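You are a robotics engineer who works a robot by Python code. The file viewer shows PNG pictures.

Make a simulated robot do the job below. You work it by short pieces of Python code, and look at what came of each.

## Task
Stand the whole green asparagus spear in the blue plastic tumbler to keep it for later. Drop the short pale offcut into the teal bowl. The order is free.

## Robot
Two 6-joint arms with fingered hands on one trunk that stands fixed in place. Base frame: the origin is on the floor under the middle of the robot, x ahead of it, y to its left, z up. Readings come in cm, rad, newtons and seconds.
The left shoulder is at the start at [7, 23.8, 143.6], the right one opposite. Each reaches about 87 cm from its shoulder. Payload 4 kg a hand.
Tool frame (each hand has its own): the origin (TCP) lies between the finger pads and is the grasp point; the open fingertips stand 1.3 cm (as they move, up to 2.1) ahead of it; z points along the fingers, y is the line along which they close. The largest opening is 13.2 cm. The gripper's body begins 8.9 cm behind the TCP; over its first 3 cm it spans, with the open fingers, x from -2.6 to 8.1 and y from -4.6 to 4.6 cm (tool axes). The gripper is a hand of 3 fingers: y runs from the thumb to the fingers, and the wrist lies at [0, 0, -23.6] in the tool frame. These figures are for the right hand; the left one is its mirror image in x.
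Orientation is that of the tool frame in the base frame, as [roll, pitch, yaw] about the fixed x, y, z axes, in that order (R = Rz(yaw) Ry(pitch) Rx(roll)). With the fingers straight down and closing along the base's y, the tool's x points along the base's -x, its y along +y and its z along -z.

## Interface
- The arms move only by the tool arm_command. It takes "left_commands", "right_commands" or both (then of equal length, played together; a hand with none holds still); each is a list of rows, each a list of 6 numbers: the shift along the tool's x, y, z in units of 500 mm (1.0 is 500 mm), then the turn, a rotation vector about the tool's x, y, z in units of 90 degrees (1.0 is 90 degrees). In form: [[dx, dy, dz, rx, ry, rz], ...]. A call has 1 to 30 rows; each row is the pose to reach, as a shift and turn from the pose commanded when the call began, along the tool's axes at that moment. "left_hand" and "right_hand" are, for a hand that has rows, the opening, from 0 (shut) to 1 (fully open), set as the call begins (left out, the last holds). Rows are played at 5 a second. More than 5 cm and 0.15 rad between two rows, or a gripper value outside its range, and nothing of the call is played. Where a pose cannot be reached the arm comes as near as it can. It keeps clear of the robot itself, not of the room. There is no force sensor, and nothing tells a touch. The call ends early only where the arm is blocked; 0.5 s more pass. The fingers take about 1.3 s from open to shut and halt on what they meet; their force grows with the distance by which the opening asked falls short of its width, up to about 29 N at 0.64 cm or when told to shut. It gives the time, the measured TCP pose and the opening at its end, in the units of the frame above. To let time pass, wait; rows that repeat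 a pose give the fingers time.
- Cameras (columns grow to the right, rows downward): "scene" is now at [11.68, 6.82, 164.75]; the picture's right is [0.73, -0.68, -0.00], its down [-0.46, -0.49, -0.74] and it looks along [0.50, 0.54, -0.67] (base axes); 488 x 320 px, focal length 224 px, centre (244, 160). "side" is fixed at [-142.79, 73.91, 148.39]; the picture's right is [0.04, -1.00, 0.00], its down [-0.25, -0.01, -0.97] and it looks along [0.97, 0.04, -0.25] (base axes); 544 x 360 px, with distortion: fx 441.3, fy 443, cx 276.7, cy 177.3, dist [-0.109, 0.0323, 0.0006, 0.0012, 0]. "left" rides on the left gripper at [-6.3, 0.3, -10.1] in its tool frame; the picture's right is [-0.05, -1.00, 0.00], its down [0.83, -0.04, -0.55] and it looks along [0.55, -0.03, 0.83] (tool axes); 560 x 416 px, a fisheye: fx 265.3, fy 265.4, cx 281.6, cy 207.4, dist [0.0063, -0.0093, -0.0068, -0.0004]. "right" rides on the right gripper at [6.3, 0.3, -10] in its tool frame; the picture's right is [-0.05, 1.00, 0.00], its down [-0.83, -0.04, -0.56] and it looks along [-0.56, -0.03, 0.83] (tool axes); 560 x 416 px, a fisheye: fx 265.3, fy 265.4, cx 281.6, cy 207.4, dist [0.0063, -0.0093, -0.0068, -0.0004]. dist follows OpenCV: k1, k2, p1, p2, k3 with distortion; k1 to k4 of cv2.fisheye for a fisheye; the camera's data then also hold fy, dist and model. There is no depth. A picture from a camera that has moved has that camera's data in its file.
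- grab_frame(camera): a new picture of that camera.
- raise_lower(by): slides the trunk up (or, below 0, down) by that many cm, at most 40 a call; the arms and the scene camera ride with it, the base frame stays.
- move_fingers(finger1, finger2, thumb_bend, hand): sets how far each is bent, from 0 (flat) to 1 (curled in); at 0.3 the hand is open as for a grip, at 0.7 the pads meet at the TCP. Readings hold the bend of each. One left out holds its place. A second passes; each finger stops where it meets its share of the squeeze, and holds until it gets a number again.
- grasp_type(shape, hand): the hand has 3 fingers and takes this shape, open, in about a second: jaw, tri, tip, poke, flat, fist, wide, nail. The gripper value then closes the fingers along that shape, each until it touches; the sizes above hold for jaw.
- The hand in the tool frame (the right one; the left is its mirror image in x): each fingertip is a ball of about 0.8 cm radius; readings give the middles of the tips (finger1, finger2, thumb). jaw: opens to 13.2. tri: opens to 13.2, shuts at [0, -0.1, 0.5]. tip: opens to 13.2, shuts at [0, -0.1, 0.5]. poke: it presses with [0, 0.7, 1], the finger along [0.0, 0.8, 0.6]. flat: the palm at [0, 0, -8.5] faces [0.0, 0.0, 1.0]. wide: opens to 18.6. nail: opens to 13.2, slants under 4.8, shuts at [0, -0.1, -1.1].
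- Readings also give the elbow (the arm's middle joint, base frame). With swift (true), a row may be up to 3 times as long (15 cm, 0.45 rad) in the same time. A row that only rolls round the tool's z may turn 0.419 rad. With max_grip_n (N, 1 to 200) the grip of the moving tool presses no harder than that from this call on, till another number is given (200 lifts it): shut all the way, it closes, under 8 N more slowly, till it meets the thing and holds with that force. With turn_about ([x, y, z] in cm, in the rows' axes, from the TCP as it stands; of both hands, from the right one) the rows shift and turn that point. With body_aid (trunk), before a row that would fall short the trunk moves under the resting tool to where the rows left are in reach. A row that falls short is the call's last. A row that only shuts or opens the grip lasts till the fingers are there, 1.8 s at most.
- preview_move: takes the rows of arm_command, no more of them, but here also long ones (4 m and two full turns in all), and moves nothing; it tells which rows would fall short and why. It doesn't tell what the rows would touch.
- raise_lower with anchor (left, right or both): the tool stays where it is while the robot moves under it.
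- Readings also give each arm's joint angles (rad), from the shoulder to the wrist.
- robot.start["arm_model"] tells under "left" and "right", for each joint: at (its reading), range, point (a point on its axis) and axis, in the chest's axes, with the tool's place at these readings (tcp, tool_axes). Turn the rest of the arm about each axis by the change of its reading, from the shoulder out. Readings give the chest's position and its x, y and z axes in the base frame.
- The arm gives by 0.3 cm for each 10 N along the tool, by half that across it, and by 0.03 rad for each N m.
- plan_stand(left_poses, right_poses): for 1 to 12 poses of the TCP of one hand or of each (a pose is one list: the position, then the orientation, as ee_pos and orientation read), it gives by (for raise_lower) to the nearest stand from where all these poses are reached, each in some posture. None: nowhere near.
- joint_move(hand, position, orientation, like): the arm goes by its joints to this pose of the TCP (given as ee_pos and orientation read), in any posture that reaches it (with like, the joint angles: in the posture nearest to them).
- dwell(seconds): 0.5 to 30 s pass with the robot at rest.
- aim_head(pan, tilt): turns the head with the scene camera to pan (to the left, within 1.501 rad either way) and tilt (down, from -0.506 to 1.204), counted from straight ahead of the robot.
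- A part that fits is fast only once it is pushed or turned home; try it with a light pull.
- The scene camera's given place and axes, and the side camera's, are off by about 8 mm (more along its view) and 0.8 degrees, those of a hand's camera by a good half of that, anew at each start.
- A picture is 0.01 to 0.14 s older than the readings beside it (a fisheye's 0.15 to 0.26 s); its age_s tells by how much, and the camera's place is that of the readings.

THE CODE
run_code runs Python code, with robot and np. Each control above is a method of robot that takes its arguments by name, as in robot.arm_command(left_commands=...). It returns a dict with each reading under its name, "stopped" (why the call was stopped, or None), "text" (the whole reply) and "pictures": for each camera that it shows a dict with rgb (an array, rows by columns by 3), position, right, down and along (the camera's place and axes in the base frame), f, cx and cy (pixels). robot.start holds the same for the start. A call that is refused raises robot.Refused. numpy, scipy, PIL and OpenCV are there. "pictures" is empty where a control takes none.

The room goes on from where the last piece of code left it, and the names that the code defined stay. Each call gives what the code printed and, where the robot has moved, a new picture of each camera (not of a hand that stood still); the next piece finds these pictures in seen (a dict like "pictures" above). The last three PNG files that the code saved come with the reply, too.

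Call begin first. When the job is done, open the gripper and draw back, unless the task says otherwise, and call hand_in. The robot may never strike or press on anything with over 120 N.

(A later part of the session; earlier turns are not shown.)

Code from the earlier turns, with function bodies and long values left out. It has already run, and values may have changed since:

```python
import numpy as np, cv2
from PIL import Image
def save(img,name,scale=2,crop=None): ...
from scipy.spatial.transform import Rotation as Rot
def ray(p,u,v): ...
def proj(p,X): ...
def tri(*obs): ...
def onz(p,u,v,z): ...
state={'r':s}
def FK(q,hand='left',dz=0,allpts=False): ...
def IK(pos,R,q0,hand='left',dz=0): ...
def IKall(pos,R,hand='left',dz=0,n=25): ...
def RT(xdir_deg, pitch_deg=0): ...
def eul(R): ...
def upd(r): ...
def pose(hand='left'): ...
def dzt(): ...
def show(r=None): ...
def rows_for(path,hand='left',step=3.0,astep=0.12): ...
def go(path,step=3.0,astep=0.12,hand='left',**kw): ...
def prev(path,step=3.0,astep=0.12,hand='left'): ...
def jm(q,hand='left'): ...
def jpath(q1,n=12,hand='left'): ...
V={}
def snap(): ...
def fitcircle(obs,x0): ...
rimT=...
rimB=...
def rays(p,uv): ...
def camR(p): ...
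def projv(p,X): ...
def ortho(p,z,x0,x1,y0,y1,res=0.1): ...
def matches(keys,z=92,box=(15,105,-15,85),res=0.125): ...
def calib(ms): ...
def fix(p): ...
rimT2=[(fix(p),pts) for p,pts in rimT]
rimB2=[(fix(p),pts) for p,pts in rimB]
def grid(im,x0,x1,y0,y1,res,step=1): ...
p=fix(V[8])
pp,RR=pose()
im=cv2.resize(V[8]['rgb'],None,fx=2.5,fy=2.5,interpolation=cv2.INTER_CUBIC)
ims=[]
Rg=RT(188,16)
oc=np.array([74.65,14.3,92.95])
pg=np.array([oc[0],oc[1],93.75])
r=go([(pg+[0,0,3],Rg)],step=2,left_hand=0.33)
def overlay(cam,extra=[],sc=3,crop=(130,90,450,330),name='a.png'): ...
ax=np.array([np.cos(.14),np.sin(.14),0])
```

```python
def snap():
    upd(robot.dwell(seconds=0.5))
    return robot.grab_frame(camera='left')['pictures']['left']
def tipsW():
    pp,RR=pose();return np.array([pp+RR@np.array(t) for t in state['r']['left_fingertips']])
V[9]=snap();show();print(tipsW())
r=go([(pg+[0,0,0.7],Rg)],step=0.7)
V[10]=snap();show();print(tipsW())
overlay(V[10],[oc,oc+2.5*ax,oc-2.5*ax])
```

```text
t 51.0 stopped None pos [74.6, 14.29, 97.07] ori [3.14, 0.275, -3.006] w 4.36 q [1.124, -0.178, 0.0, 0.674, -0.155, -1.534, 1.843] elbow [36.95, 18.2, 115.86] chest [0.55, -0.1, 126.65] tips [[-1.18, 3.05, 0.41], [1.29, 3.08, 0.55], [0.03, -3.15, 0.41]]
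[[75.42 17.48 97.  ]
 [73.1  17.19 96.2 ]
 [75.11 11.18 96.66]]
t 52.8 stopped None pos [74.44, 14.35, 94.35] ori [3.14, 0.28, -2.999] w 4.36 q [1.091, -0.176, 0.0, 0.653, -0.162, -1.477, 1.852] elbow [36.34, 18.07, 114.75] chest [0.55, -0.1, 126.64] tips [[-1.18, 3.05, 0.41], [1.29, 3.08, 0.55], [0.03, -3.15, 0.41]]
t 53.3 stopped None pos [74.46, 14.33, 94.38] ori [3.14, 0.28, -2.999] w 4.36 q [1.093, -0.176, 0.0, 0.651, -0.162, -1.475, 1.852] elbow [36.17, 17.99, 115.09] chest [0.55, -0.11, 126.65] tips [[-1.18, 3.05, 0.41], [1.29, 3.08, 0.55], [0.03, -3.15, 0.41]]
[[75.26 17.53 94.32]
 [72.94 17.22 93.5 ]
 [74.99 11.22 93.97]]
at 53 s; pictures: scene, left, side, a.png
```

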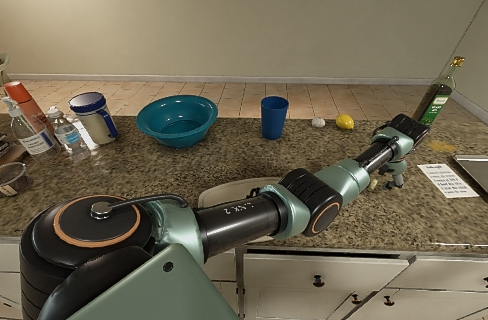

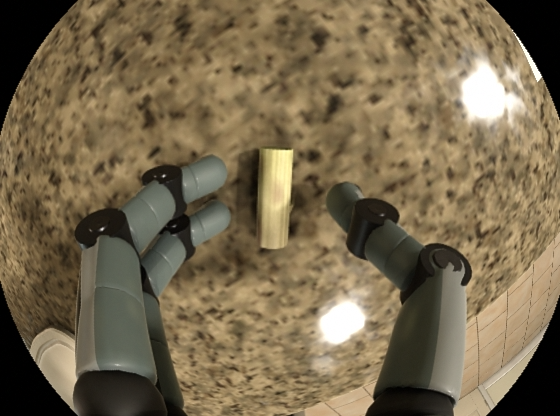

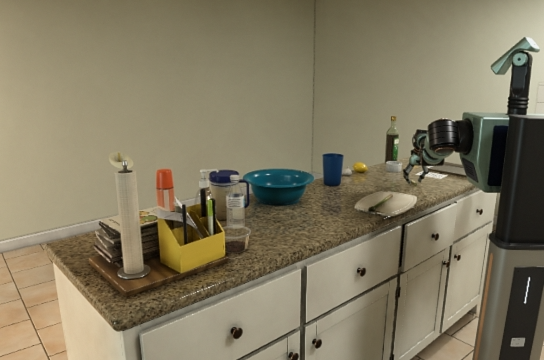

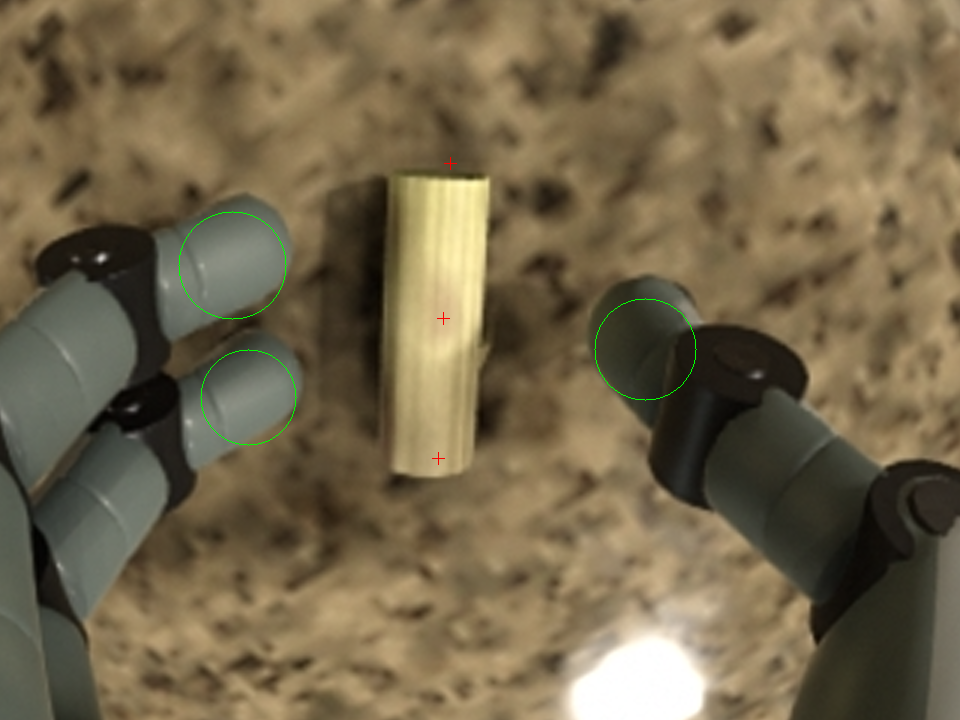

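```python
def rel(d,n=1,hand='left',**kw):
    p0,R0=pose(hand);d=R0.T@np.array(d,float)/50
    rows=[[float(x) for x in d*(i+1)/n]+[0,0,0] for i in range(n)]
    r=upd(robot.arm_command(**{hand+'_commands':rows},**kw));return r
for i in range(3):
    rel([0,0.03,-0.22]);print(state['r']['left_ee_pos'],state['r']['left_orientation'],tipsW()[:,2])
V[11]=snap();show();overlay(V[11],[oc,oc+2.5*ax,oc-2.5*ax])
```

```text
[74.56, 14.29, 94.21] [3.14, 0.28, -2.999] [94.15 93.33 93.8 ]
[74.57, 14.32, 93.88] [3.14, 0.28, -2.999] [93.82 93.   93.47]
[74.67, 14.34, 93.79] [3.14, 0.28, -2.999] [93.73 93.05 93.38]
t 55.4 stopped None pos [74.66, 14.35, 93.78] ori [3.138, 0.28, -2.999] w 4.37 q [1.094, -0.175, 0.0, 0.628, -0.162, -1.454, 1.854] elbow [36.4, 18.15, 114.61] chest [0.51, -0.11, 126.65] tips [[-1.18, 3.05, 0.41], [1.16, 2.93, 0.44], [0.03, -3.15, 0.41]]
at 55 s; pictures: scene, left, side, a.png
```

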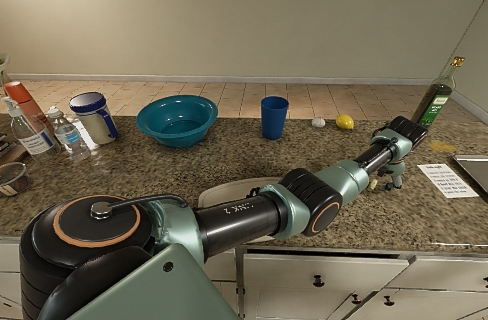

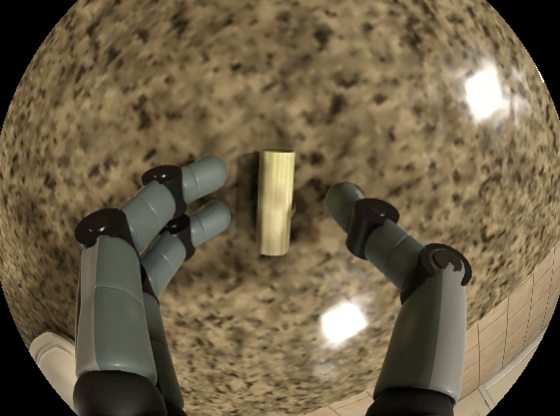

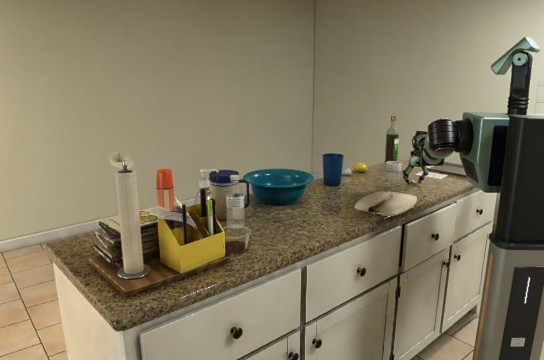

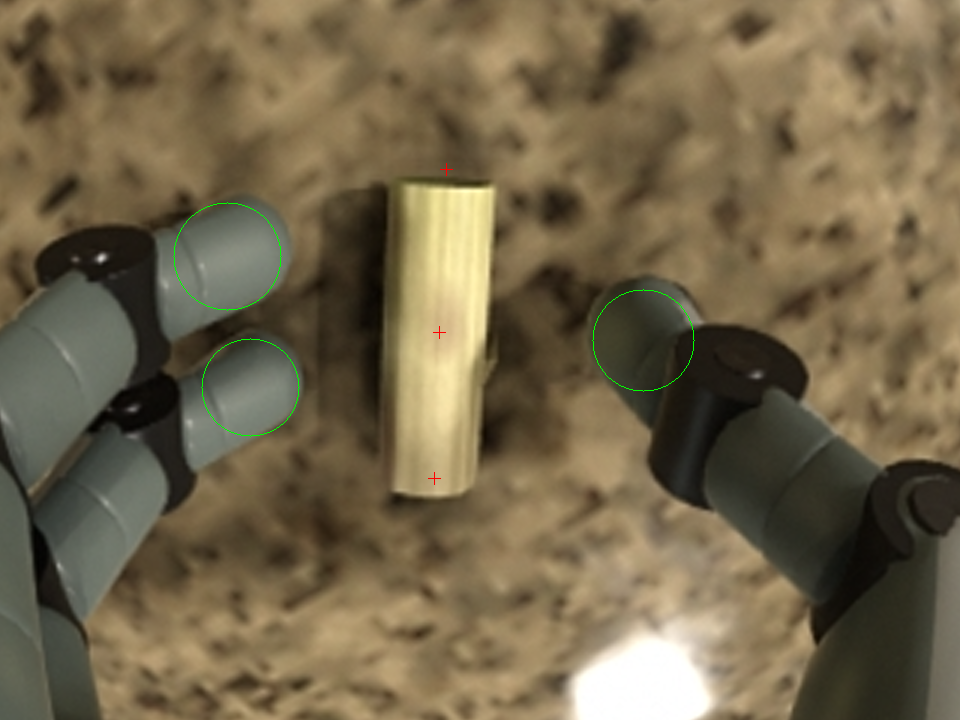

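```python
rel([0,0,0.05],n=1)
r=upd(robot.arm_command(left_commands=[[0]*6]*3,left_hand=0.0,max_grip_n=6));show()
c=snap();show();overlay(c,[],name='a.png')
rel([0,0,4],n=6)
c=snap();show();overlay(c,[],name='b.png')
```

```text
t 58.0 stopped None pos [74.65, 14.3, 93.81] ori [3.138, 0.28, -3.001] w 0.98 q [1.093, -0.176, 0.0, 0.628, -0.164, -1.454, 1.854] elbow [36.24, 18.06, 114.74] chest [0.49, -0.09, 126.65] tips [[-1.24, 1.19, 0.49], [1.22, 1.55, 0.49], [0.01, -1.24, 0.33]]
t 58.5 stopped None pos [74.64, 14.3, 93.81] ori [3.138, 0.28, -3.001] w 0.97 q [1.094, -0.176, 0.0, 0.628, -0.164, -1.456, 1.854] elbow [36.24, 18.06, 114.74] chest [0.5, -0.1, 126.65] tips [[-1.24, 1.19, 0.49], [1.22, 1.55, 0.49], [0.01, -1.24, 0.33]]
t 60.7 stopped None pos [74.47, 14.46, 97.77] ori [3.14, 0.28, -2.999] w 0.0 q [1.112, -0.18, 0.0, 0.717, -0.161, -1.56, 1.841] elbow [36.53, 18.04, 115.42] chest [0.55, -0.11, 126.65] tips [[-1.17, 0.35, 0.5], [1.19, 0.62, 0.42], [0.0, -0.31, 0.23]]
at 61 s; pictures: scene, left, side, a.png, b.png
```

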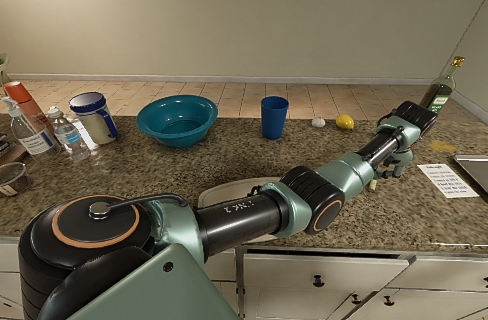

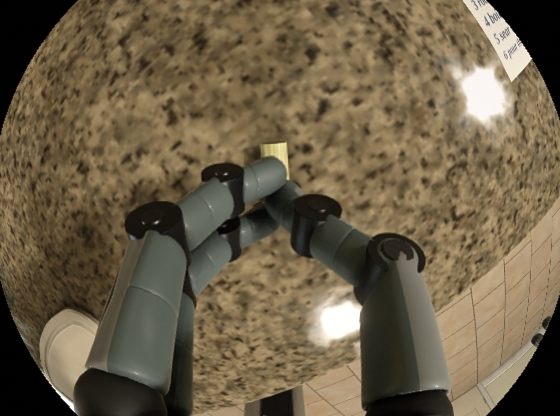

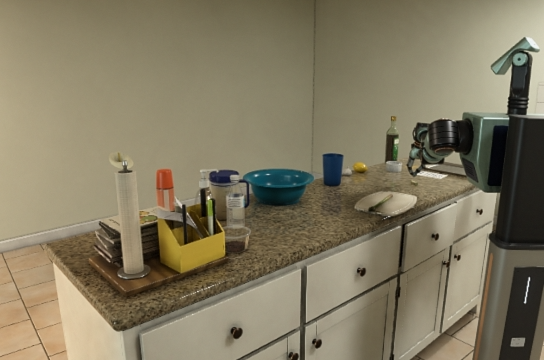

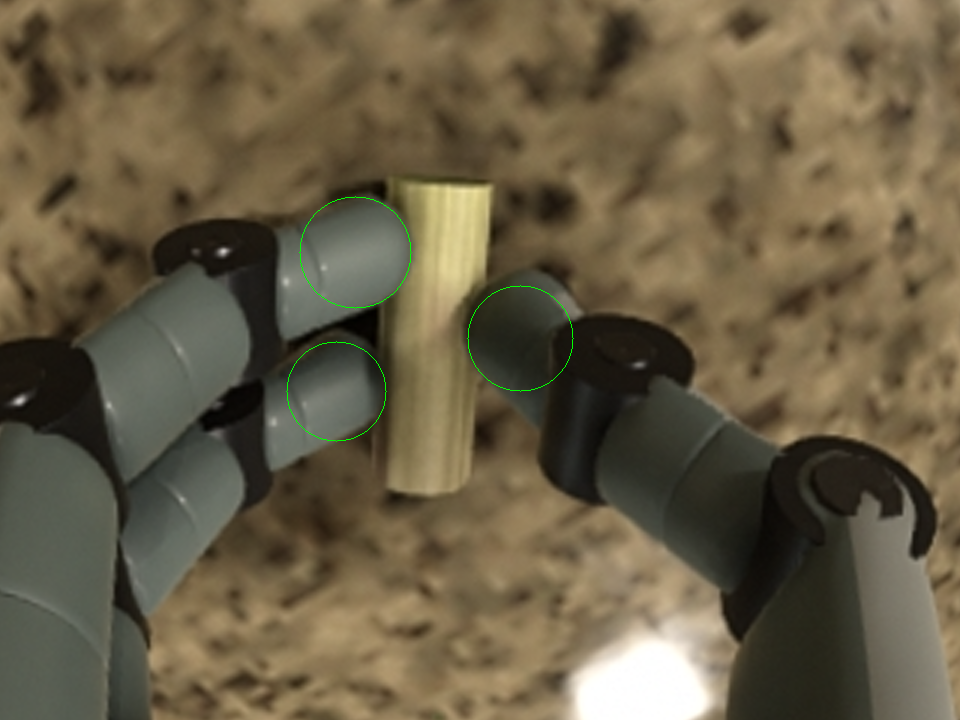

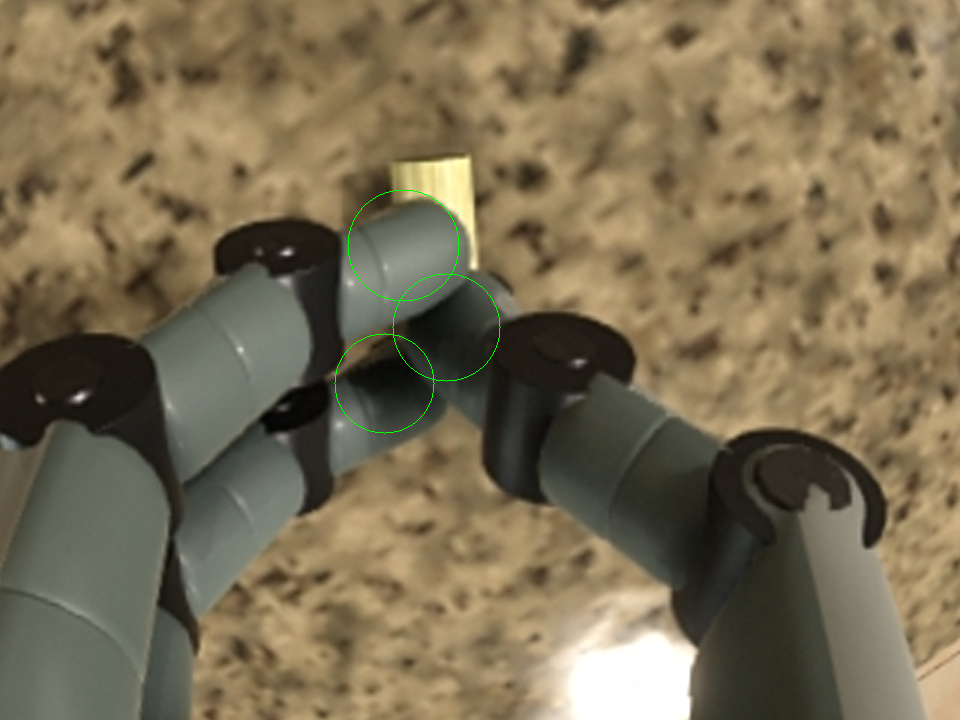

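```python
r=upd(robot.arm_command(left_commands=[[0]*6]*2,left_hand=0.45))
V[12]=snap();show()
ms=matches(list(range(13)))
cal=calib(ms);print(cal[:3],np.degrees(cal[3:6]),cal[6])
def offcut(k,z=92.9):
    im=ortho(fix(V[k]),z,66,82,8,20,0.025)
    return grid(im,66,82,8,20,0.025)
Image.fromarray(np.hstack([offcut(9),offcut(12)])).save('a.png')
for dz in (-17,-20,-23,-26):
    for pt in (11,12,13,14):
        q,e=IK(np.array([74.5,14.2,93.5]),RT(187,pt),[0.8,-0.18,0,0.8,-0.19,-1.1,1.7],dz=dz);print(dz,pt,q,round(e,2),FK(q,dz=dz,allpts=True)[2][3])
```

```text
t 62.5 stopped None pos [74.47, 14.46, 97.76] ori [3.14, 0.28, -2.999] w 5.9 q [1.112, -0.18, 0.0, 0.717, -0.161, -1.56, 1.841] elbow [36.53, 18.04, 115.42] chest [0.55, -0.1, 126.65] tips [[-1.23, 3.8, 0.56], [1.17, 3.71, 0.47], [0.05, -3.91, 0.41]]
2859 before 0.3034484982490486 after 0.07098901938541502
[ 0.3  -0.29  0.44] [-0.04  0.25  0.59] 92.0792269006915
-17 11 [ 1.32 -0.16  0.    0.19 -0.09 -1.3   1.86] 0.48 [ 38.43  18.77 121.67]
-17 12 [ 1.32 -0.16  0.    0.19 -0.1  -1.3   1.86] 0.23 [ 38.41  18.71 121.63]
-17 13 [ 1.29 -0.16  0.    0.24 -0.11 -1.31  1.86] 0.0 [ 38.24  18.64 120.76]
-17 14 [ 1.2  -0.17  0.    0.41 -0.13 -1.38  1.85] 0.0 [ 37.59  18.51 118.09]
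-20 11 [ 1.36 -0.16  0.    0.19 -0.09 -1.36  1.86] 0.21 [ 38.63  18.73 120.18]
-20 12 [ 1.32 -0.16  0.    0.27 -0.1  -1.4   1.85] 0.0 [ 38.43  18.65 118.78]
-20 13 [ 1.24 -0.17  0.    0.42 -0.12 -1.45  1.85] 0.0 [ 37.94  18.53 116.42]
-20 14 [ 1.2  -0.17  0.    0.51 -0.13 -1.47  1.84] 0.0 [ 37.56  18.42 115.05]
-23 11 [ 1.41 -0.16  0.    0.19 -0.08 -1.42  1.85] 0.04 [ 38.76  18.71 118.7 ]
-23 12 [ 1.31 -0.16  0.    0.39 -0.1  -1.5   1.84] 0.0 [ 38.36  18.58 115.46]
-23 13 [ 1.26 -0.17  0.    0.48 -0.11 -1.53  1.84] 0.0 [ 38.04  18.46 113.9 ]
-23 14 [ 1.22 -0.17  0.    0.56 -0.12 -1.55  1.84] 0.0 [ 37.74  18.36 112.74]
-26 11 [ 1.42 -0.16  0.    0.28 -0.08 -1.51  1.85] 0.0 [ 38.76  18.67 115.8 ]
-26 12 [ 1.34 -0.17  0.    0.42 -0.1  -1.57  1.84] 0.0 [ 38.5   18.55 113.4 ]
-26 13 [ 1.29 -0.17  0.    0.51 -0.11 -1.59  1.84] 0.0 [ 38.25  18.44 111.99]
-26 14 [ 1.26 -0.17  0.    0.58 -0.12 -1.61  1.83] 0.0 [ 38.01  18.33 110.89]
at 63 s; pictures: scene, left, side, a.png
```

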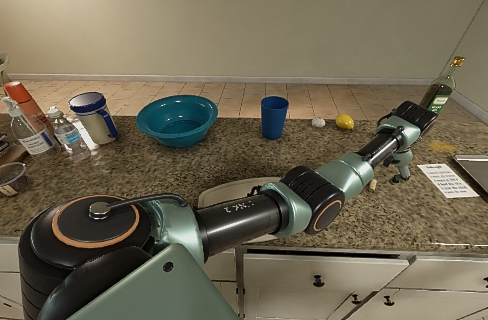

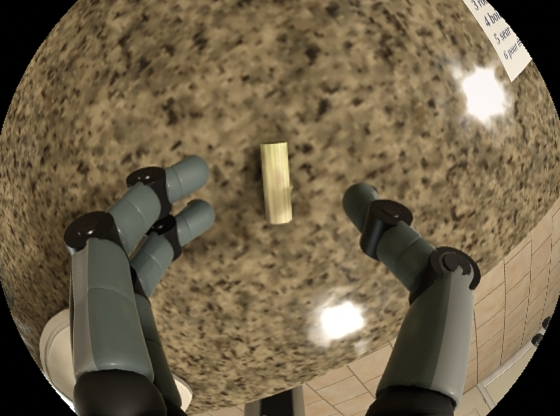

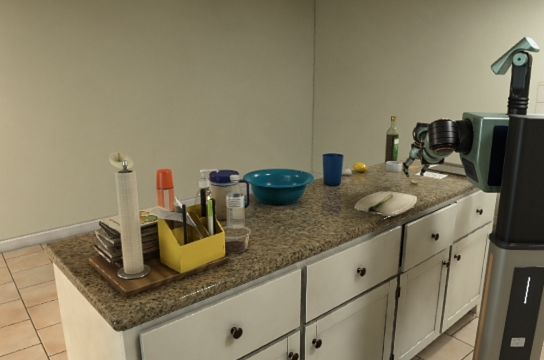

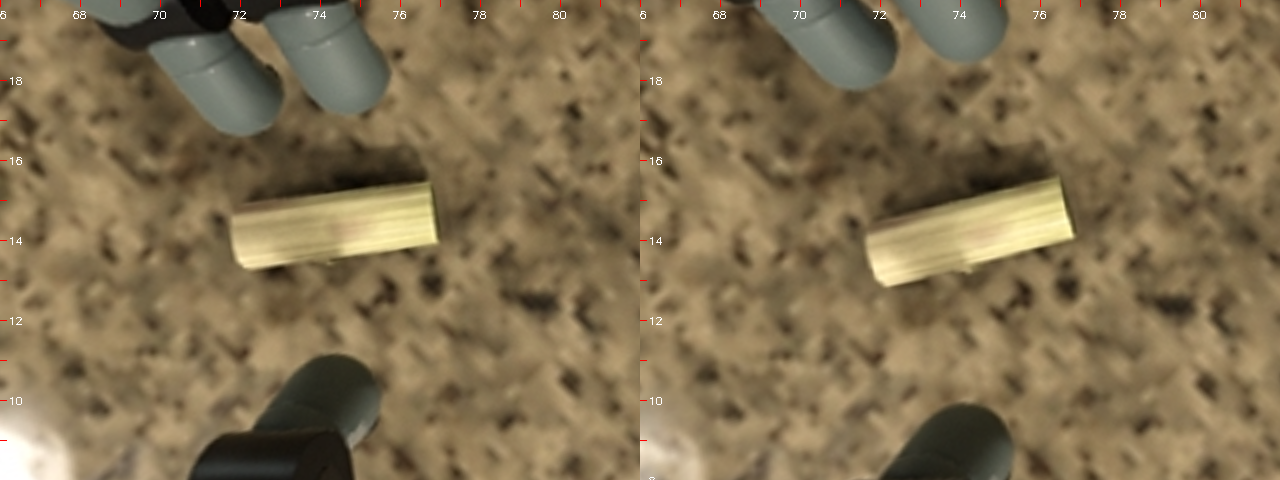

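```python
oc=np.array([74.3,14.25,92.85]);Rg=RT(194,15)
pg=np.array([oc[0],oc[1],93.75]);pg[:2]-=(Rg@[0,0,0.45])[:2]
go([(pg+[0,0,1.2],Rg)],step=1,left_hand=0.3)
go([(pg,Rg)],step=0.4);print(tipsW())
r=upd(robot.arm_command(left_commands=[[0]*6]*3,left_hand=0.0,max_grip_n=4));show()
c=snap();overlay(c,[],name='a.png')
rel([-8.9,-1.2,0],n=14)
c=snap();show();overlay(c,[],name='b.png')
```

```text
t 63.6 stopped None pos [74.18, 14.13, 94.95] ori [3.137, 0.264, -2.899] w 3.79 q [1.121, -0.19, 0.0, 0.616, -0.192, -1.496, 1.967] elbow [36.56, 17.62, 115.71] chest [0.55, -0.12, 126.65] tips [[-1.24, 2.63, 0.45], [1.2, 2.68, 0.49], [-0.01, -2.88, 0.34]]
t 64.8 stopped None pos [74.07, 14.22, 93.78] ori [-3.137, 0.26, -2.897] w 3.97 q [1.115, -0.183, 0.0, 0.592, -0.176, -1.466, 1.967] elbow [36.5, 17.95, 115.5] chest [0.51, -0.11, 126.65] tips [[-1.16, 2.81, 0.5], [1.17, 2.74, 0.52], [0.01, -2.86, 0.41]]
[[74.61 17.25 93.58]
 [72.44 16.64 92.96]
 [74.85 11.47 93.39]]
t 66.6 stopped None pos [74.09, 14.26, 93.76] ori [-3.137, 0.26, -2.897] w 1.18 q [1.117, -0.182, 0.0, 0.586, -0.176, -1.464, 1.967] elbow [36.5, 17.95, 115.5] chest [0.52, -0.1, 126.65] tips [[-1.18, 1.44, 0.45], [1.17, 1.73, 0.46], [0.12, -1.26, 0.52]]
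t 71.6 stopped None pos [65.42, 12.97, 93.87] ori [-3.135, 0.261, -2.895] w 1.08 q [0.726, -0.279, 0.0, 1.29, -0.311, -1.773, 1.874] elbow [29.75, 14.72, 105.73] chest [0.23, 0.02, 126.61] tips [[-1.18, 1.44, 0.45], [1.17, 1.73, 0.46], [0.01, -1.08, 0.37]]
at 72 s; pictures: scene, left, side, a.png, b.png
```

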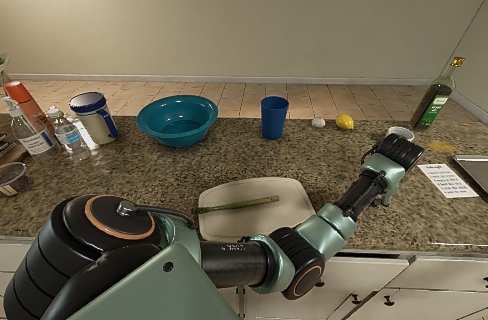

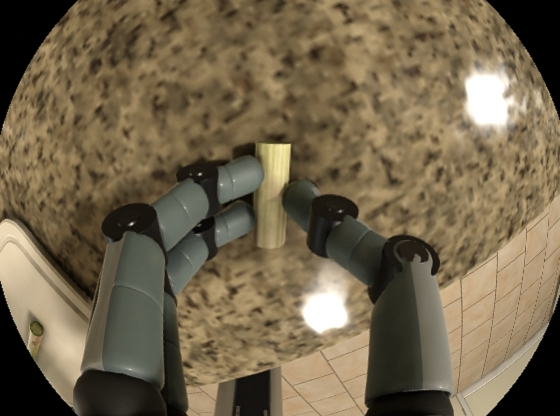

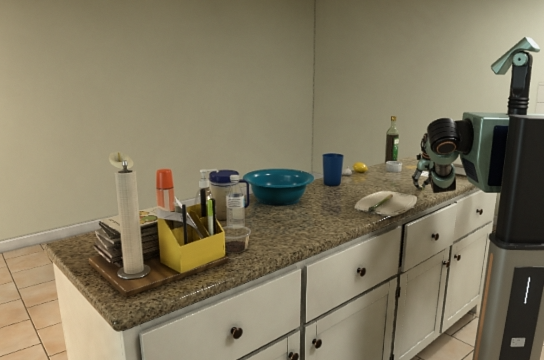

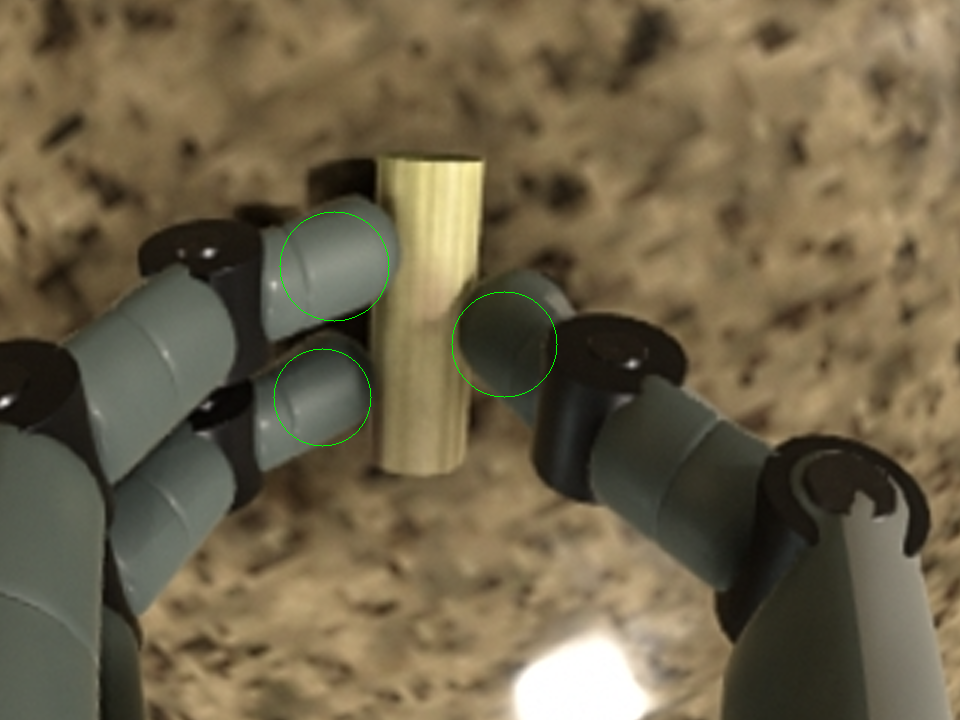

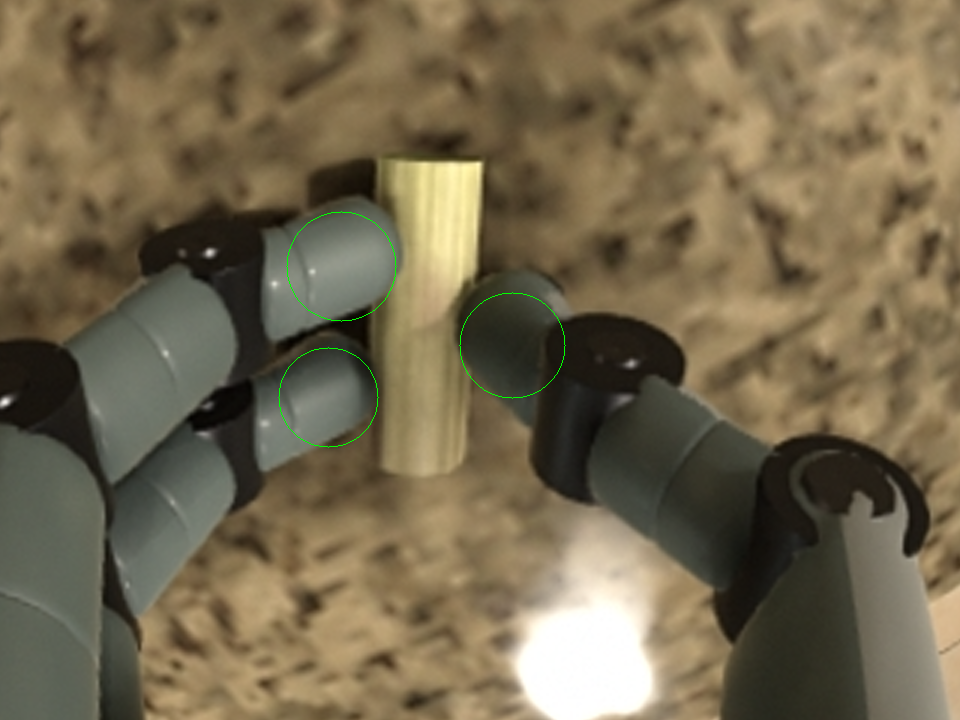

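```python
r=upd(robot.arm_command(left_commands=[[0]*6]*2,left_hand=0.25))
go([([65.5,13,97],RT(194,15)),([65.6,13,97],RT(194,0))],step=1.5)
r=upd(robot.grasp_type(shape='nail',hand='left'))
r=upd(robot.arm_command(left_commands=[[0]*6]*2,left_hand=0.22))
V[13]=snap();show();print(tipsW())
Image.fromarray(grid(ortho(fix(V[13]),92.87,58,74,7,19,0.02),58,74,7,19,0.02)).save('a.png')
```

```text
t 75.1 stopped None pos [65.72, 13.11, 96.78] ori [-3.14, 0.002, -2.896] w 3.23 q [0.997, -0.202, 0.0, 0.935, -0.119, -1.936, 1.944] elbow [34.88, 17.16, 112.19] chest [0.46, -0.09, 126.51] tips [[-1.15, 2.36, 0.43], [1.18, 2.43, 0.59], [-0.02, -2.58, 0.43]]
t 79.0 stopped None pos [65.74, 13.12, 96.76] ori [-3.14, 0.002, -2.896] w 2.92 q [0.997, -0.202, 0.0, 0.937, -0.119, -1.934, 1.943] elbow [34.88, 17.16, 112.19] chest [0.47, -0.09, 126.51] tips [[-1.2, 2.33, -1.08], [1.22, 2.26, -1.13], [0.05, -2.3, -1.25]]
[[66.33 15.67 97.84]
 [64.   15.02 97.88]
 [66.25 10.88 98.01]]
at 79 s; pictures: scene, left, side, a.png
```

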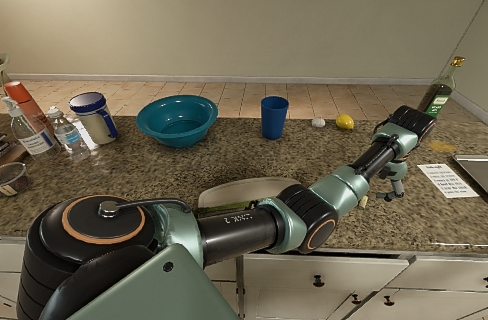

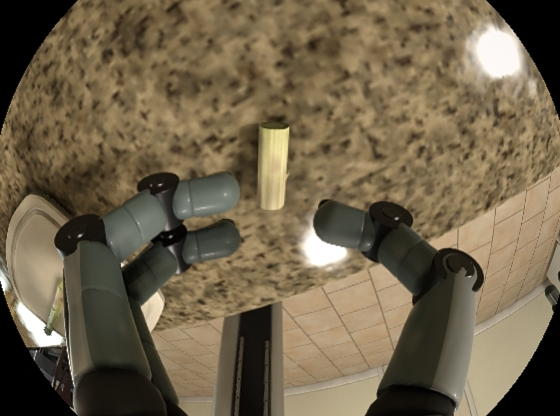

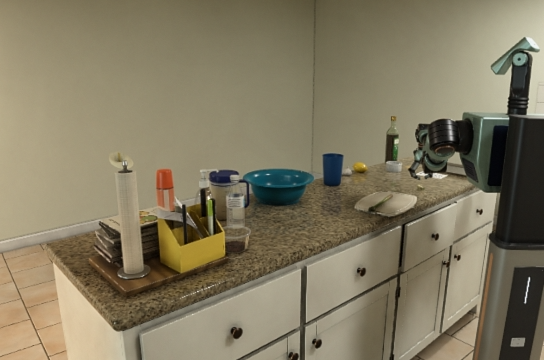

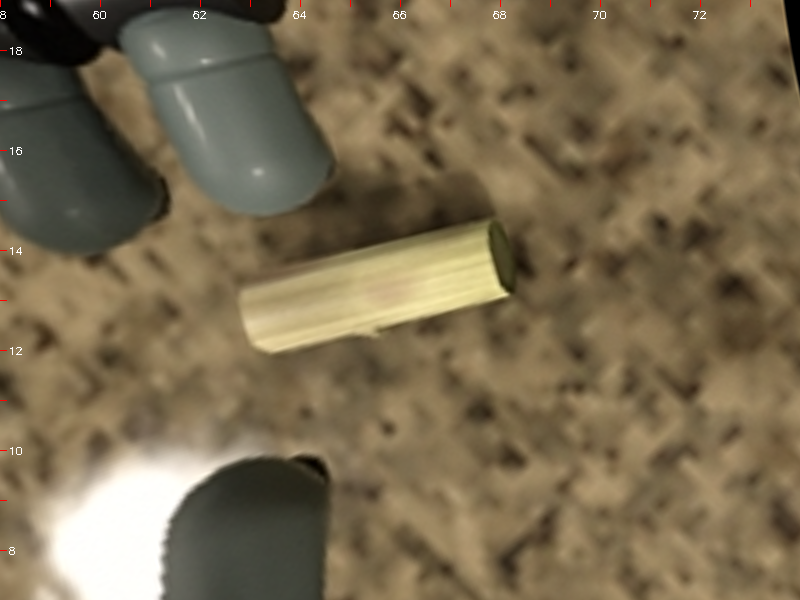

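```python
Rg=RT(194.5,0)
go([([65.65,13.3,92.9],Rg)],step=0.8)
for i in range(4):
    rel([0,0,-0.22]);print(state['r']['left_ee_pos'],state['r']['left_orientation'],tipsW()[:,2],state['r']['left_bend'],state['r']['left_joint angles'])
c=snap();show();overlay(c,[])
```

```text
t 80.5 stopped None pos [65.52, 13.13, 92.88] ori [3.14, 0.0, -2.887] w 2.92 q [0.951, -0.197, 0.0, 0.899, -0.12, -1.855, 1.951] elbow [34.6, 17.79, 110.88] chest [0.47, -0.09, 126.51] tips [[-1.2, 2.33, -1.08], [1.22, 2.26, -1.13], [0.05, -2.3, -1.25]]
[65.36, 13.22, 92.82] [3.14, 0.0, -2.887] [93.9  93.95 94.07] [0.66, 0.66, 0.5] [0.941, -0.197, 0.0, 0.913, -0.122, -1.857, 1.95]
[65.4, 13.12, 92.42] [3.14, 0.0, -2.887] [93.5  93.55 93.67] [0.66, 0.66, 0.5] [0.942, -0.197, 0.0, 0.902, -0.12, -1.848, 1.95]
[65.53, 13.32, 92.25] [3.14, 0.0, -2.887] [93.33 93.38 93.5 ] [0.66, 0.66, 0.5] [0.942, -0.197, 0.0, 0.895, -0.12, -1.841, 1.951]
[65.45, 13.19, 92.08] [3.14, 0.0, -2.887] [93.16 93.21 93.33] [0.66, 0.66, 0.5] [0.941, -0.195, 0.0, 0.89, -0.12, -1.836, 1.95]
t 83.9 stopped None pos [65.47, 13.19, 92.11] ori [3.14, 0.0, -2.887] w 2.92 q [0.941, -0.195, 0.0, 0.89, -0.12, -1.836, 1.951] elbow [33.94, 17.52, 110.44] chest [0.46, -0.09, 126.51] tips [[-1.2, 2.33, -1.08], [1.22, 2.26, -1.13], [0.05, -2.3, -1.25]]
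at 84 s; pictures: scene, left, side, a.png
```

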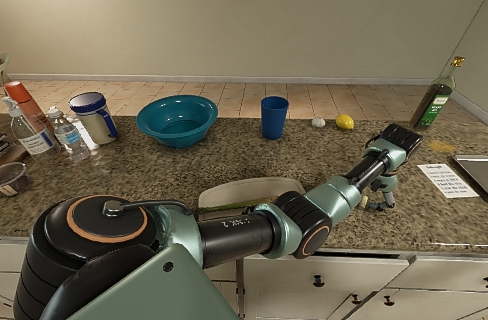

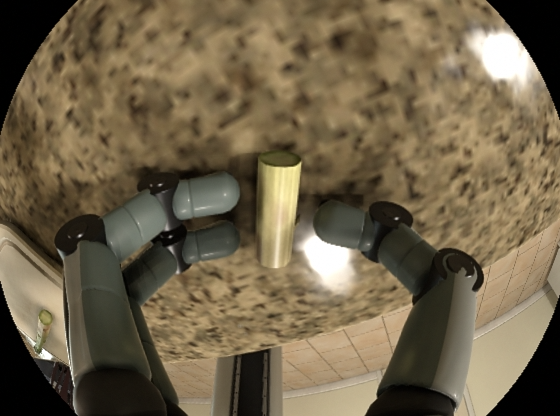

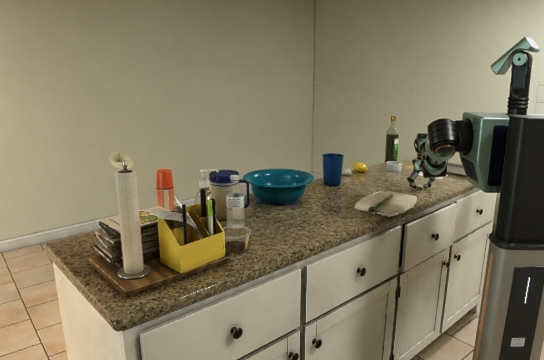

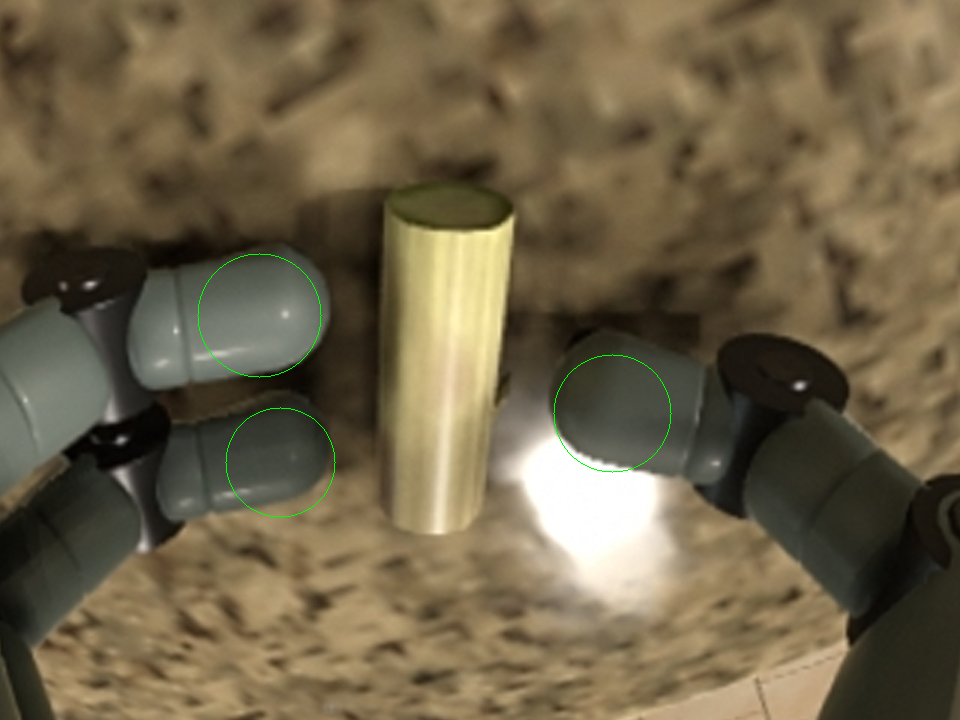

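```python
for i in range(3):
    t0=np.array(state['r']['left_fingertips']);z0=state['r']['left_ee_pos'][2]
    rel([0,0,-0.2]);print(state['r']['left_ee_pos'],state['r']['left_orientation'],tipsW()[:,2],state['r']['left_bend'],state['r']['left_joint angles'],state['r']['left_fingertips'])
    if np.abs(np.array(state['r']['left_fingertips'])-t0).max()>0.001: break
c=snap();show();overlay(c,[])
```

```text
[65.58, 13.13, 91.88] [3.14, 0.0, -2.887] [92.96 93.01 93.13] [0.66, 0.66, 0.5] [0.937, -0.197, 0.0, 0.89, -0.122, -1.831, 1.951] [[-1.2, 2.33, -1.08], [1.22, 2.26, -1.13], [0.05, -2.3, -1.25]]
[65.4, 13.32, 91.74] [3.14, 0.0, -2.887] [92.82 92.87 92.99] [0.66, 0.66, 0.5] [0.935, -0.195, 0.0, 0.888, -0.12, -1.829, 1.951] [[-1.2, 2.33, -1.08], [1.22, 2.26, -1.13], [0.05, -2.3, -1.25]]
[65.42, 13.28, 91.7] [3.14, 0.001, -2.887] [92.78 92.83 92.95] [0.66, 0.66, 0.5] [0.937, -0.195, 0.0, 0.883, -0.122, -1.824, 1.951] [[-1.2, 2.33, -1.08], [1.22, 2.26, -1.13], [0.05, -2.3, -1.25]]
t 86.1 stopped None pos [65.42, 13.27, 91.69] ori [3.14, 0.001, -2.887] w 2.95 q [0.937, -0.195, 0.0, 0.883, -0.122, -1.824, 1.951] elbow [34.09, 17.52, 110.59] chest [0.43, 0.01, 126.61] tips [[-1.21, 2.28, -1.12], [1.24, 2.24, -1.1], [0.02, -2.42, -1.24]]
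at 86 s; pictures: scene, left, side, a.png
```

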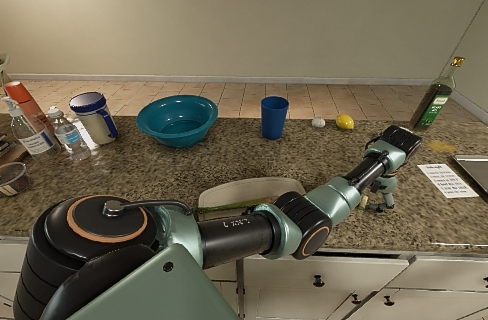

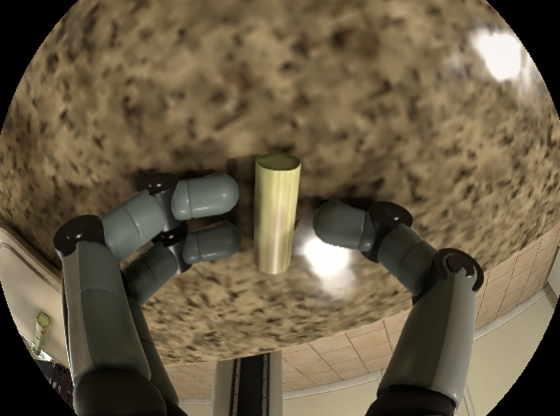

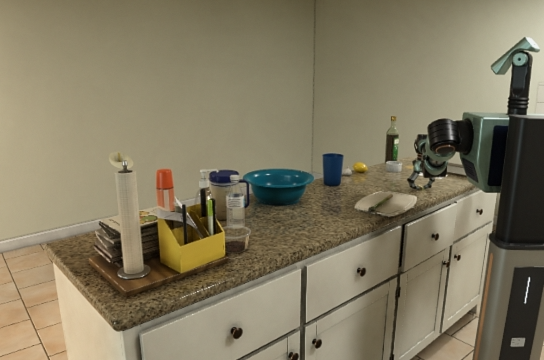

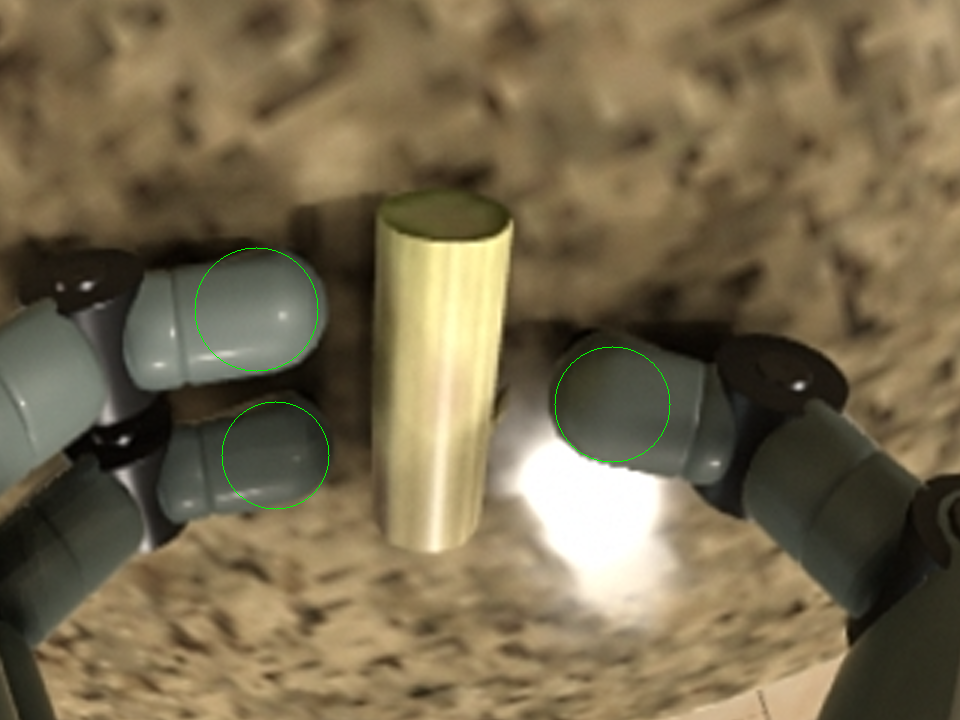

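```python
r=upd(robot.arm_command(left_commands=[[0]*6]*3,left_hand=0.0,max_grip_n=5));show()
c=snap();overlay(c,[],name='a.png')
rel([0,0,3.2],n=5)
c=snap();show();overlay(c,[],name='b.png')
```

```text
t 87.2 stopped None pos [65.46, 13.14, 91.69] ori [3.141, 0.001, -2.887] w 1.24 q [0.937, -0.195, 0.0, 0.883, -0.12, -1.824, 1.951] elbow [34.09, 17.52, 110.59] chest [0.43, 0.0, 126.61] tips [[-1.16, 1.2, -1.08], [1.2, 1.18, -1.08], [0.01, -1.85, -1.24]]
t 89.6 stopped None pos [65.42, 13.22, 94.56] ori [3.14, 0.0, -2.887] w 1.13 q [0.963, -0.199, 0.0, 0.93, -0.12, -1.899, 1.95] elbow [34.19, 17.12, 111.34] chest [0.45, 0.0, 126.6] tips [[-1.23, 1.26, -1.1], [1.2, 1.18, -1.08], [0.05, -1.63, -1.24]]
at 90 s; pictures: scene, left, side, a.png, b.png
```

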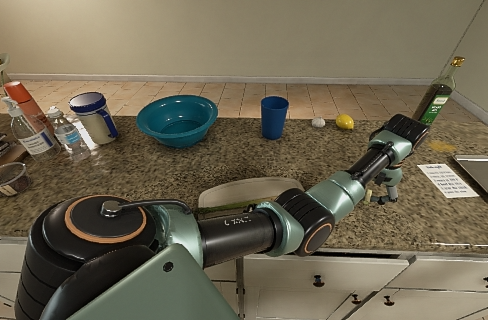

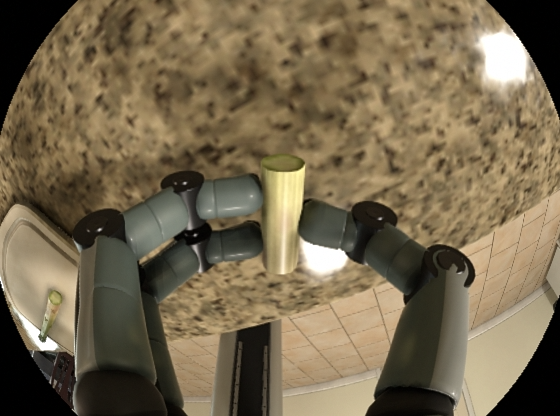

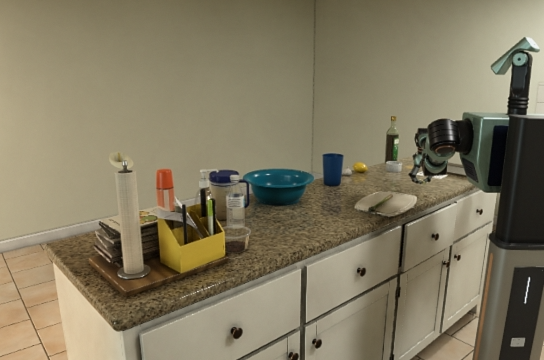

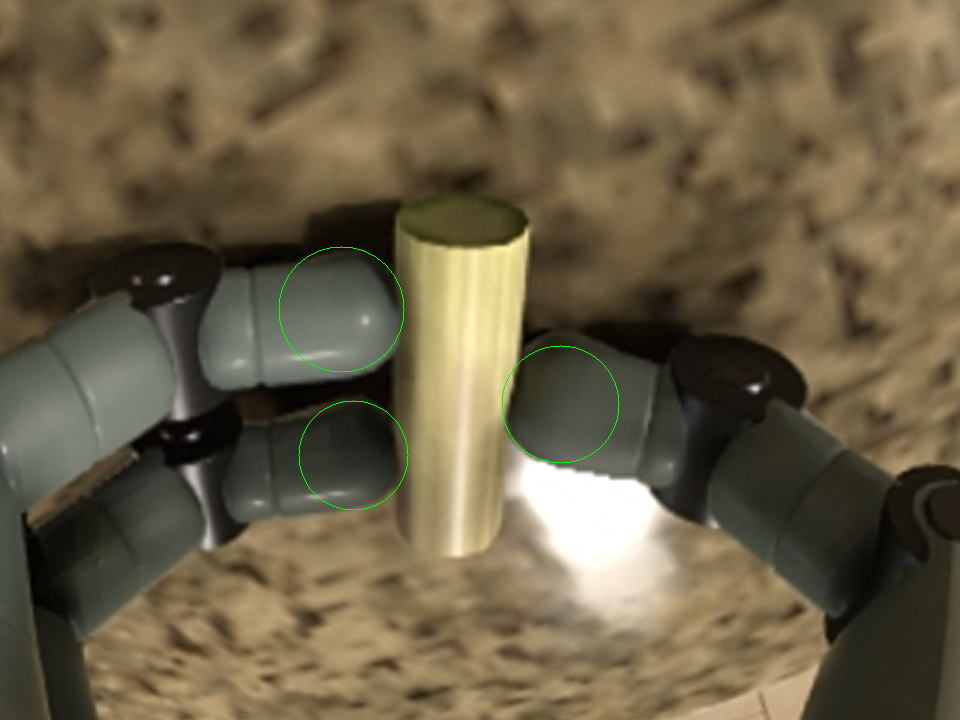

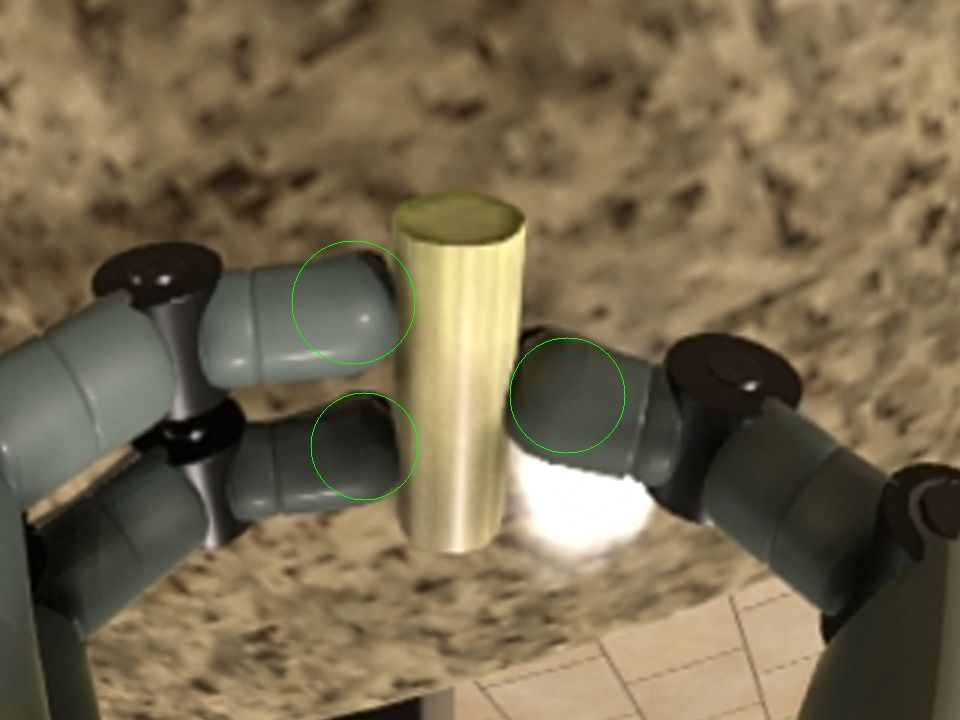

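```python
r=upd(robot.raise_lower(by=8));show()
def sim(path,step=3,astep=0.15,dz=None,q=None,start=None,every=1):
    dz=dzt() if dz is None else dz
    pp,RR=start or pose();q=np.array(state['r']['left_joint angles']) if q is None else q
    for p,R in path:
        p=np.array(p,float);rv=Rot.from_matrix(RR.T@R).as_rotvec()
        n=int(max(1,np.ceil(np.linalg.norm(p-pp)/step),np.ceil(np.linalg.norm(rv)/astep)))
        for i in range(1,n+1):
            pi=pp+(p-pp)*i/n;Ri=RR@Rot.from_rotvec(rv*i/n).as_matrix()
            q,e=IK(pi,Ri,q,dz=dz);pts=FK(q,dz=dz,allpts=True)[2]
            if i%every==0 or i==n or e>0.05: print(pi,q,round(e,2),'elb',pts[3],'wr',pts[5])
        pp,RR=p,R
    return q
pathB=[([65,20,108],RT(194,20)),([58,48,109],RT(205,25)),([45,74,109],RT(225,28)),([44,79,98],RT(225,28))]
sim(pathB,every=3)
prev(pathB)
```

```text
t 91.1 stopped None pos [65.61, 13.25, 102.5] ori [3.14, 0.0, -2.887] w 1.13 q [0.963, -0.199, 0.0, 0.93, -0.12, -1.897, 1.948] elbow [34.24, 17.34, 119.03] chest [0.55, -0.03, 134.52] tips [[-1.23, 1.26, -1.1], [1.2, 1.18, -1.08], [0.05, -1.63, -1.24]]
[ 65.  20. 108.] [ 0.74 -0.16  0.    1.5  -0.24 -1.9   1.78] 0.0 elb [ 30.51  18.87 113.1 ] wr [ 57.16  18.05 130.21]
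[ 62.9  28.4 108.3] [ 0.67  0.06  0.    1.64 -0.06 -1.95  1.81] 0.0 elb [ 29.25  25.74 111.34] wr [ 54.65  25.79 130.29]
[ 60.8  36.8 108.6] [ 0.61  0.32  0.    1.71  0.18 -1.93  1.9 ] 0.0 elb [ 26.87  33.91 111.29] wr [ 52.17  33.52 130.35]
[ 58.7  45.2 108.9] [ 0.53  0.6   0.    1.71  0.44 -1.83  1.99] 0.0 elb [ 23.07  41.98 113.34] wr [ 49.75  41.22 130.4 ]
[ 58.  48. 109.] [ 0.51  0.7   0.    1.69  0.52 -1.78  2.01] 0.0 elb [ 21.58  44.37 114.48] wr [ 48.95  43.79 130.42]
[ 54.1  55.8 109. ] [ 0.34  1.01  0.    1.69  0.78 -1.6   2.16] 0.0 elb [ 15.49  50.99 119.48] wr [ 45.28  50.45 130.26]
[ 50.2  63.6 109. ] [ 0.01  1.43  0.    1.61  1.12 -1.23  2.31] 0.0 elb [ 10.08  55.56 130.03] wr [ 41.72  57.16 130.09]
[ 48.9  66.2 109. ] [-0.13  1.57  0.    1.55  1.25 -1.1   2.33] 0.46 elb [ 10.01  55.89 134.18] wr [ 41.24  59.42 130.13]
[ 47.6  68.8 109. ] [-0.13  1.57  0.    1.48  1.27 -1.1   2.29] 1.0 elb [ 10.01  55.89 134.18] wr [ 40.88  61.81 130.2 ]
[ 46.3  71.4 109. ] [-0.13  1.57  0.    1.4   1.3  -1.1   2.24] 1.4 elb [ 10.01  55.89 134.17] wr [ 40.3   64.31 130.24]
[ 45.  74. 109.] [-0.13  1.57  0.    1.31  1.33 -1.09  2.19] 1.65 elb [ 10.01  55.89 134.17] wr [ 39.48  66.85 130.26]
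[ 44.8  75.  106.8] [-0.21  1.57  0.    1.28  1.36 -1.    2.17] 1.28 elb [  9.97  55.89 133.95] wr [ 38.73  67.74 127.91]
[ 44.6  76.  104.6] [-0.28  1.57  0.    1.25  1.39 -0.9   2.16] 0.77 elb [  9.92  55.89 133.72] wr [ 37.8   68.54 125.57]
[ 44.4  77.  102.4] [-0.36  1.57  0.    1.23  1.42 -0.8   2.14] 0.11 elb [  9.84  55.89 133.5 ] wr [ 36.7   69.22 123.27]
[44. 79. 98.] [-0.01  1.26  0.    1.07  1.12 -0.95  1.95] 0.0 elb [  9.95  54.31 124.6 ] wr [ 36.15  71.16 118.87]
28 left hand would fall short: row 20, 21, 22, 23, 24, 25, 26, 27, 28 (row 20: the arm can't take that pose from this posture; short by 2.7 cm and 0.035 rad; another posture of the arm reaches the last pose; with body_aid the robot looks for a place from which the rows are in reach)
left fingertips at the last pose, as now bent (base frame): [[43.5, 80.3, 99.5], [42.1, 78.8, 98.4], [44.8, 77.5, 99.1]]
at 91 s; pictures: scene, right, left, side
```

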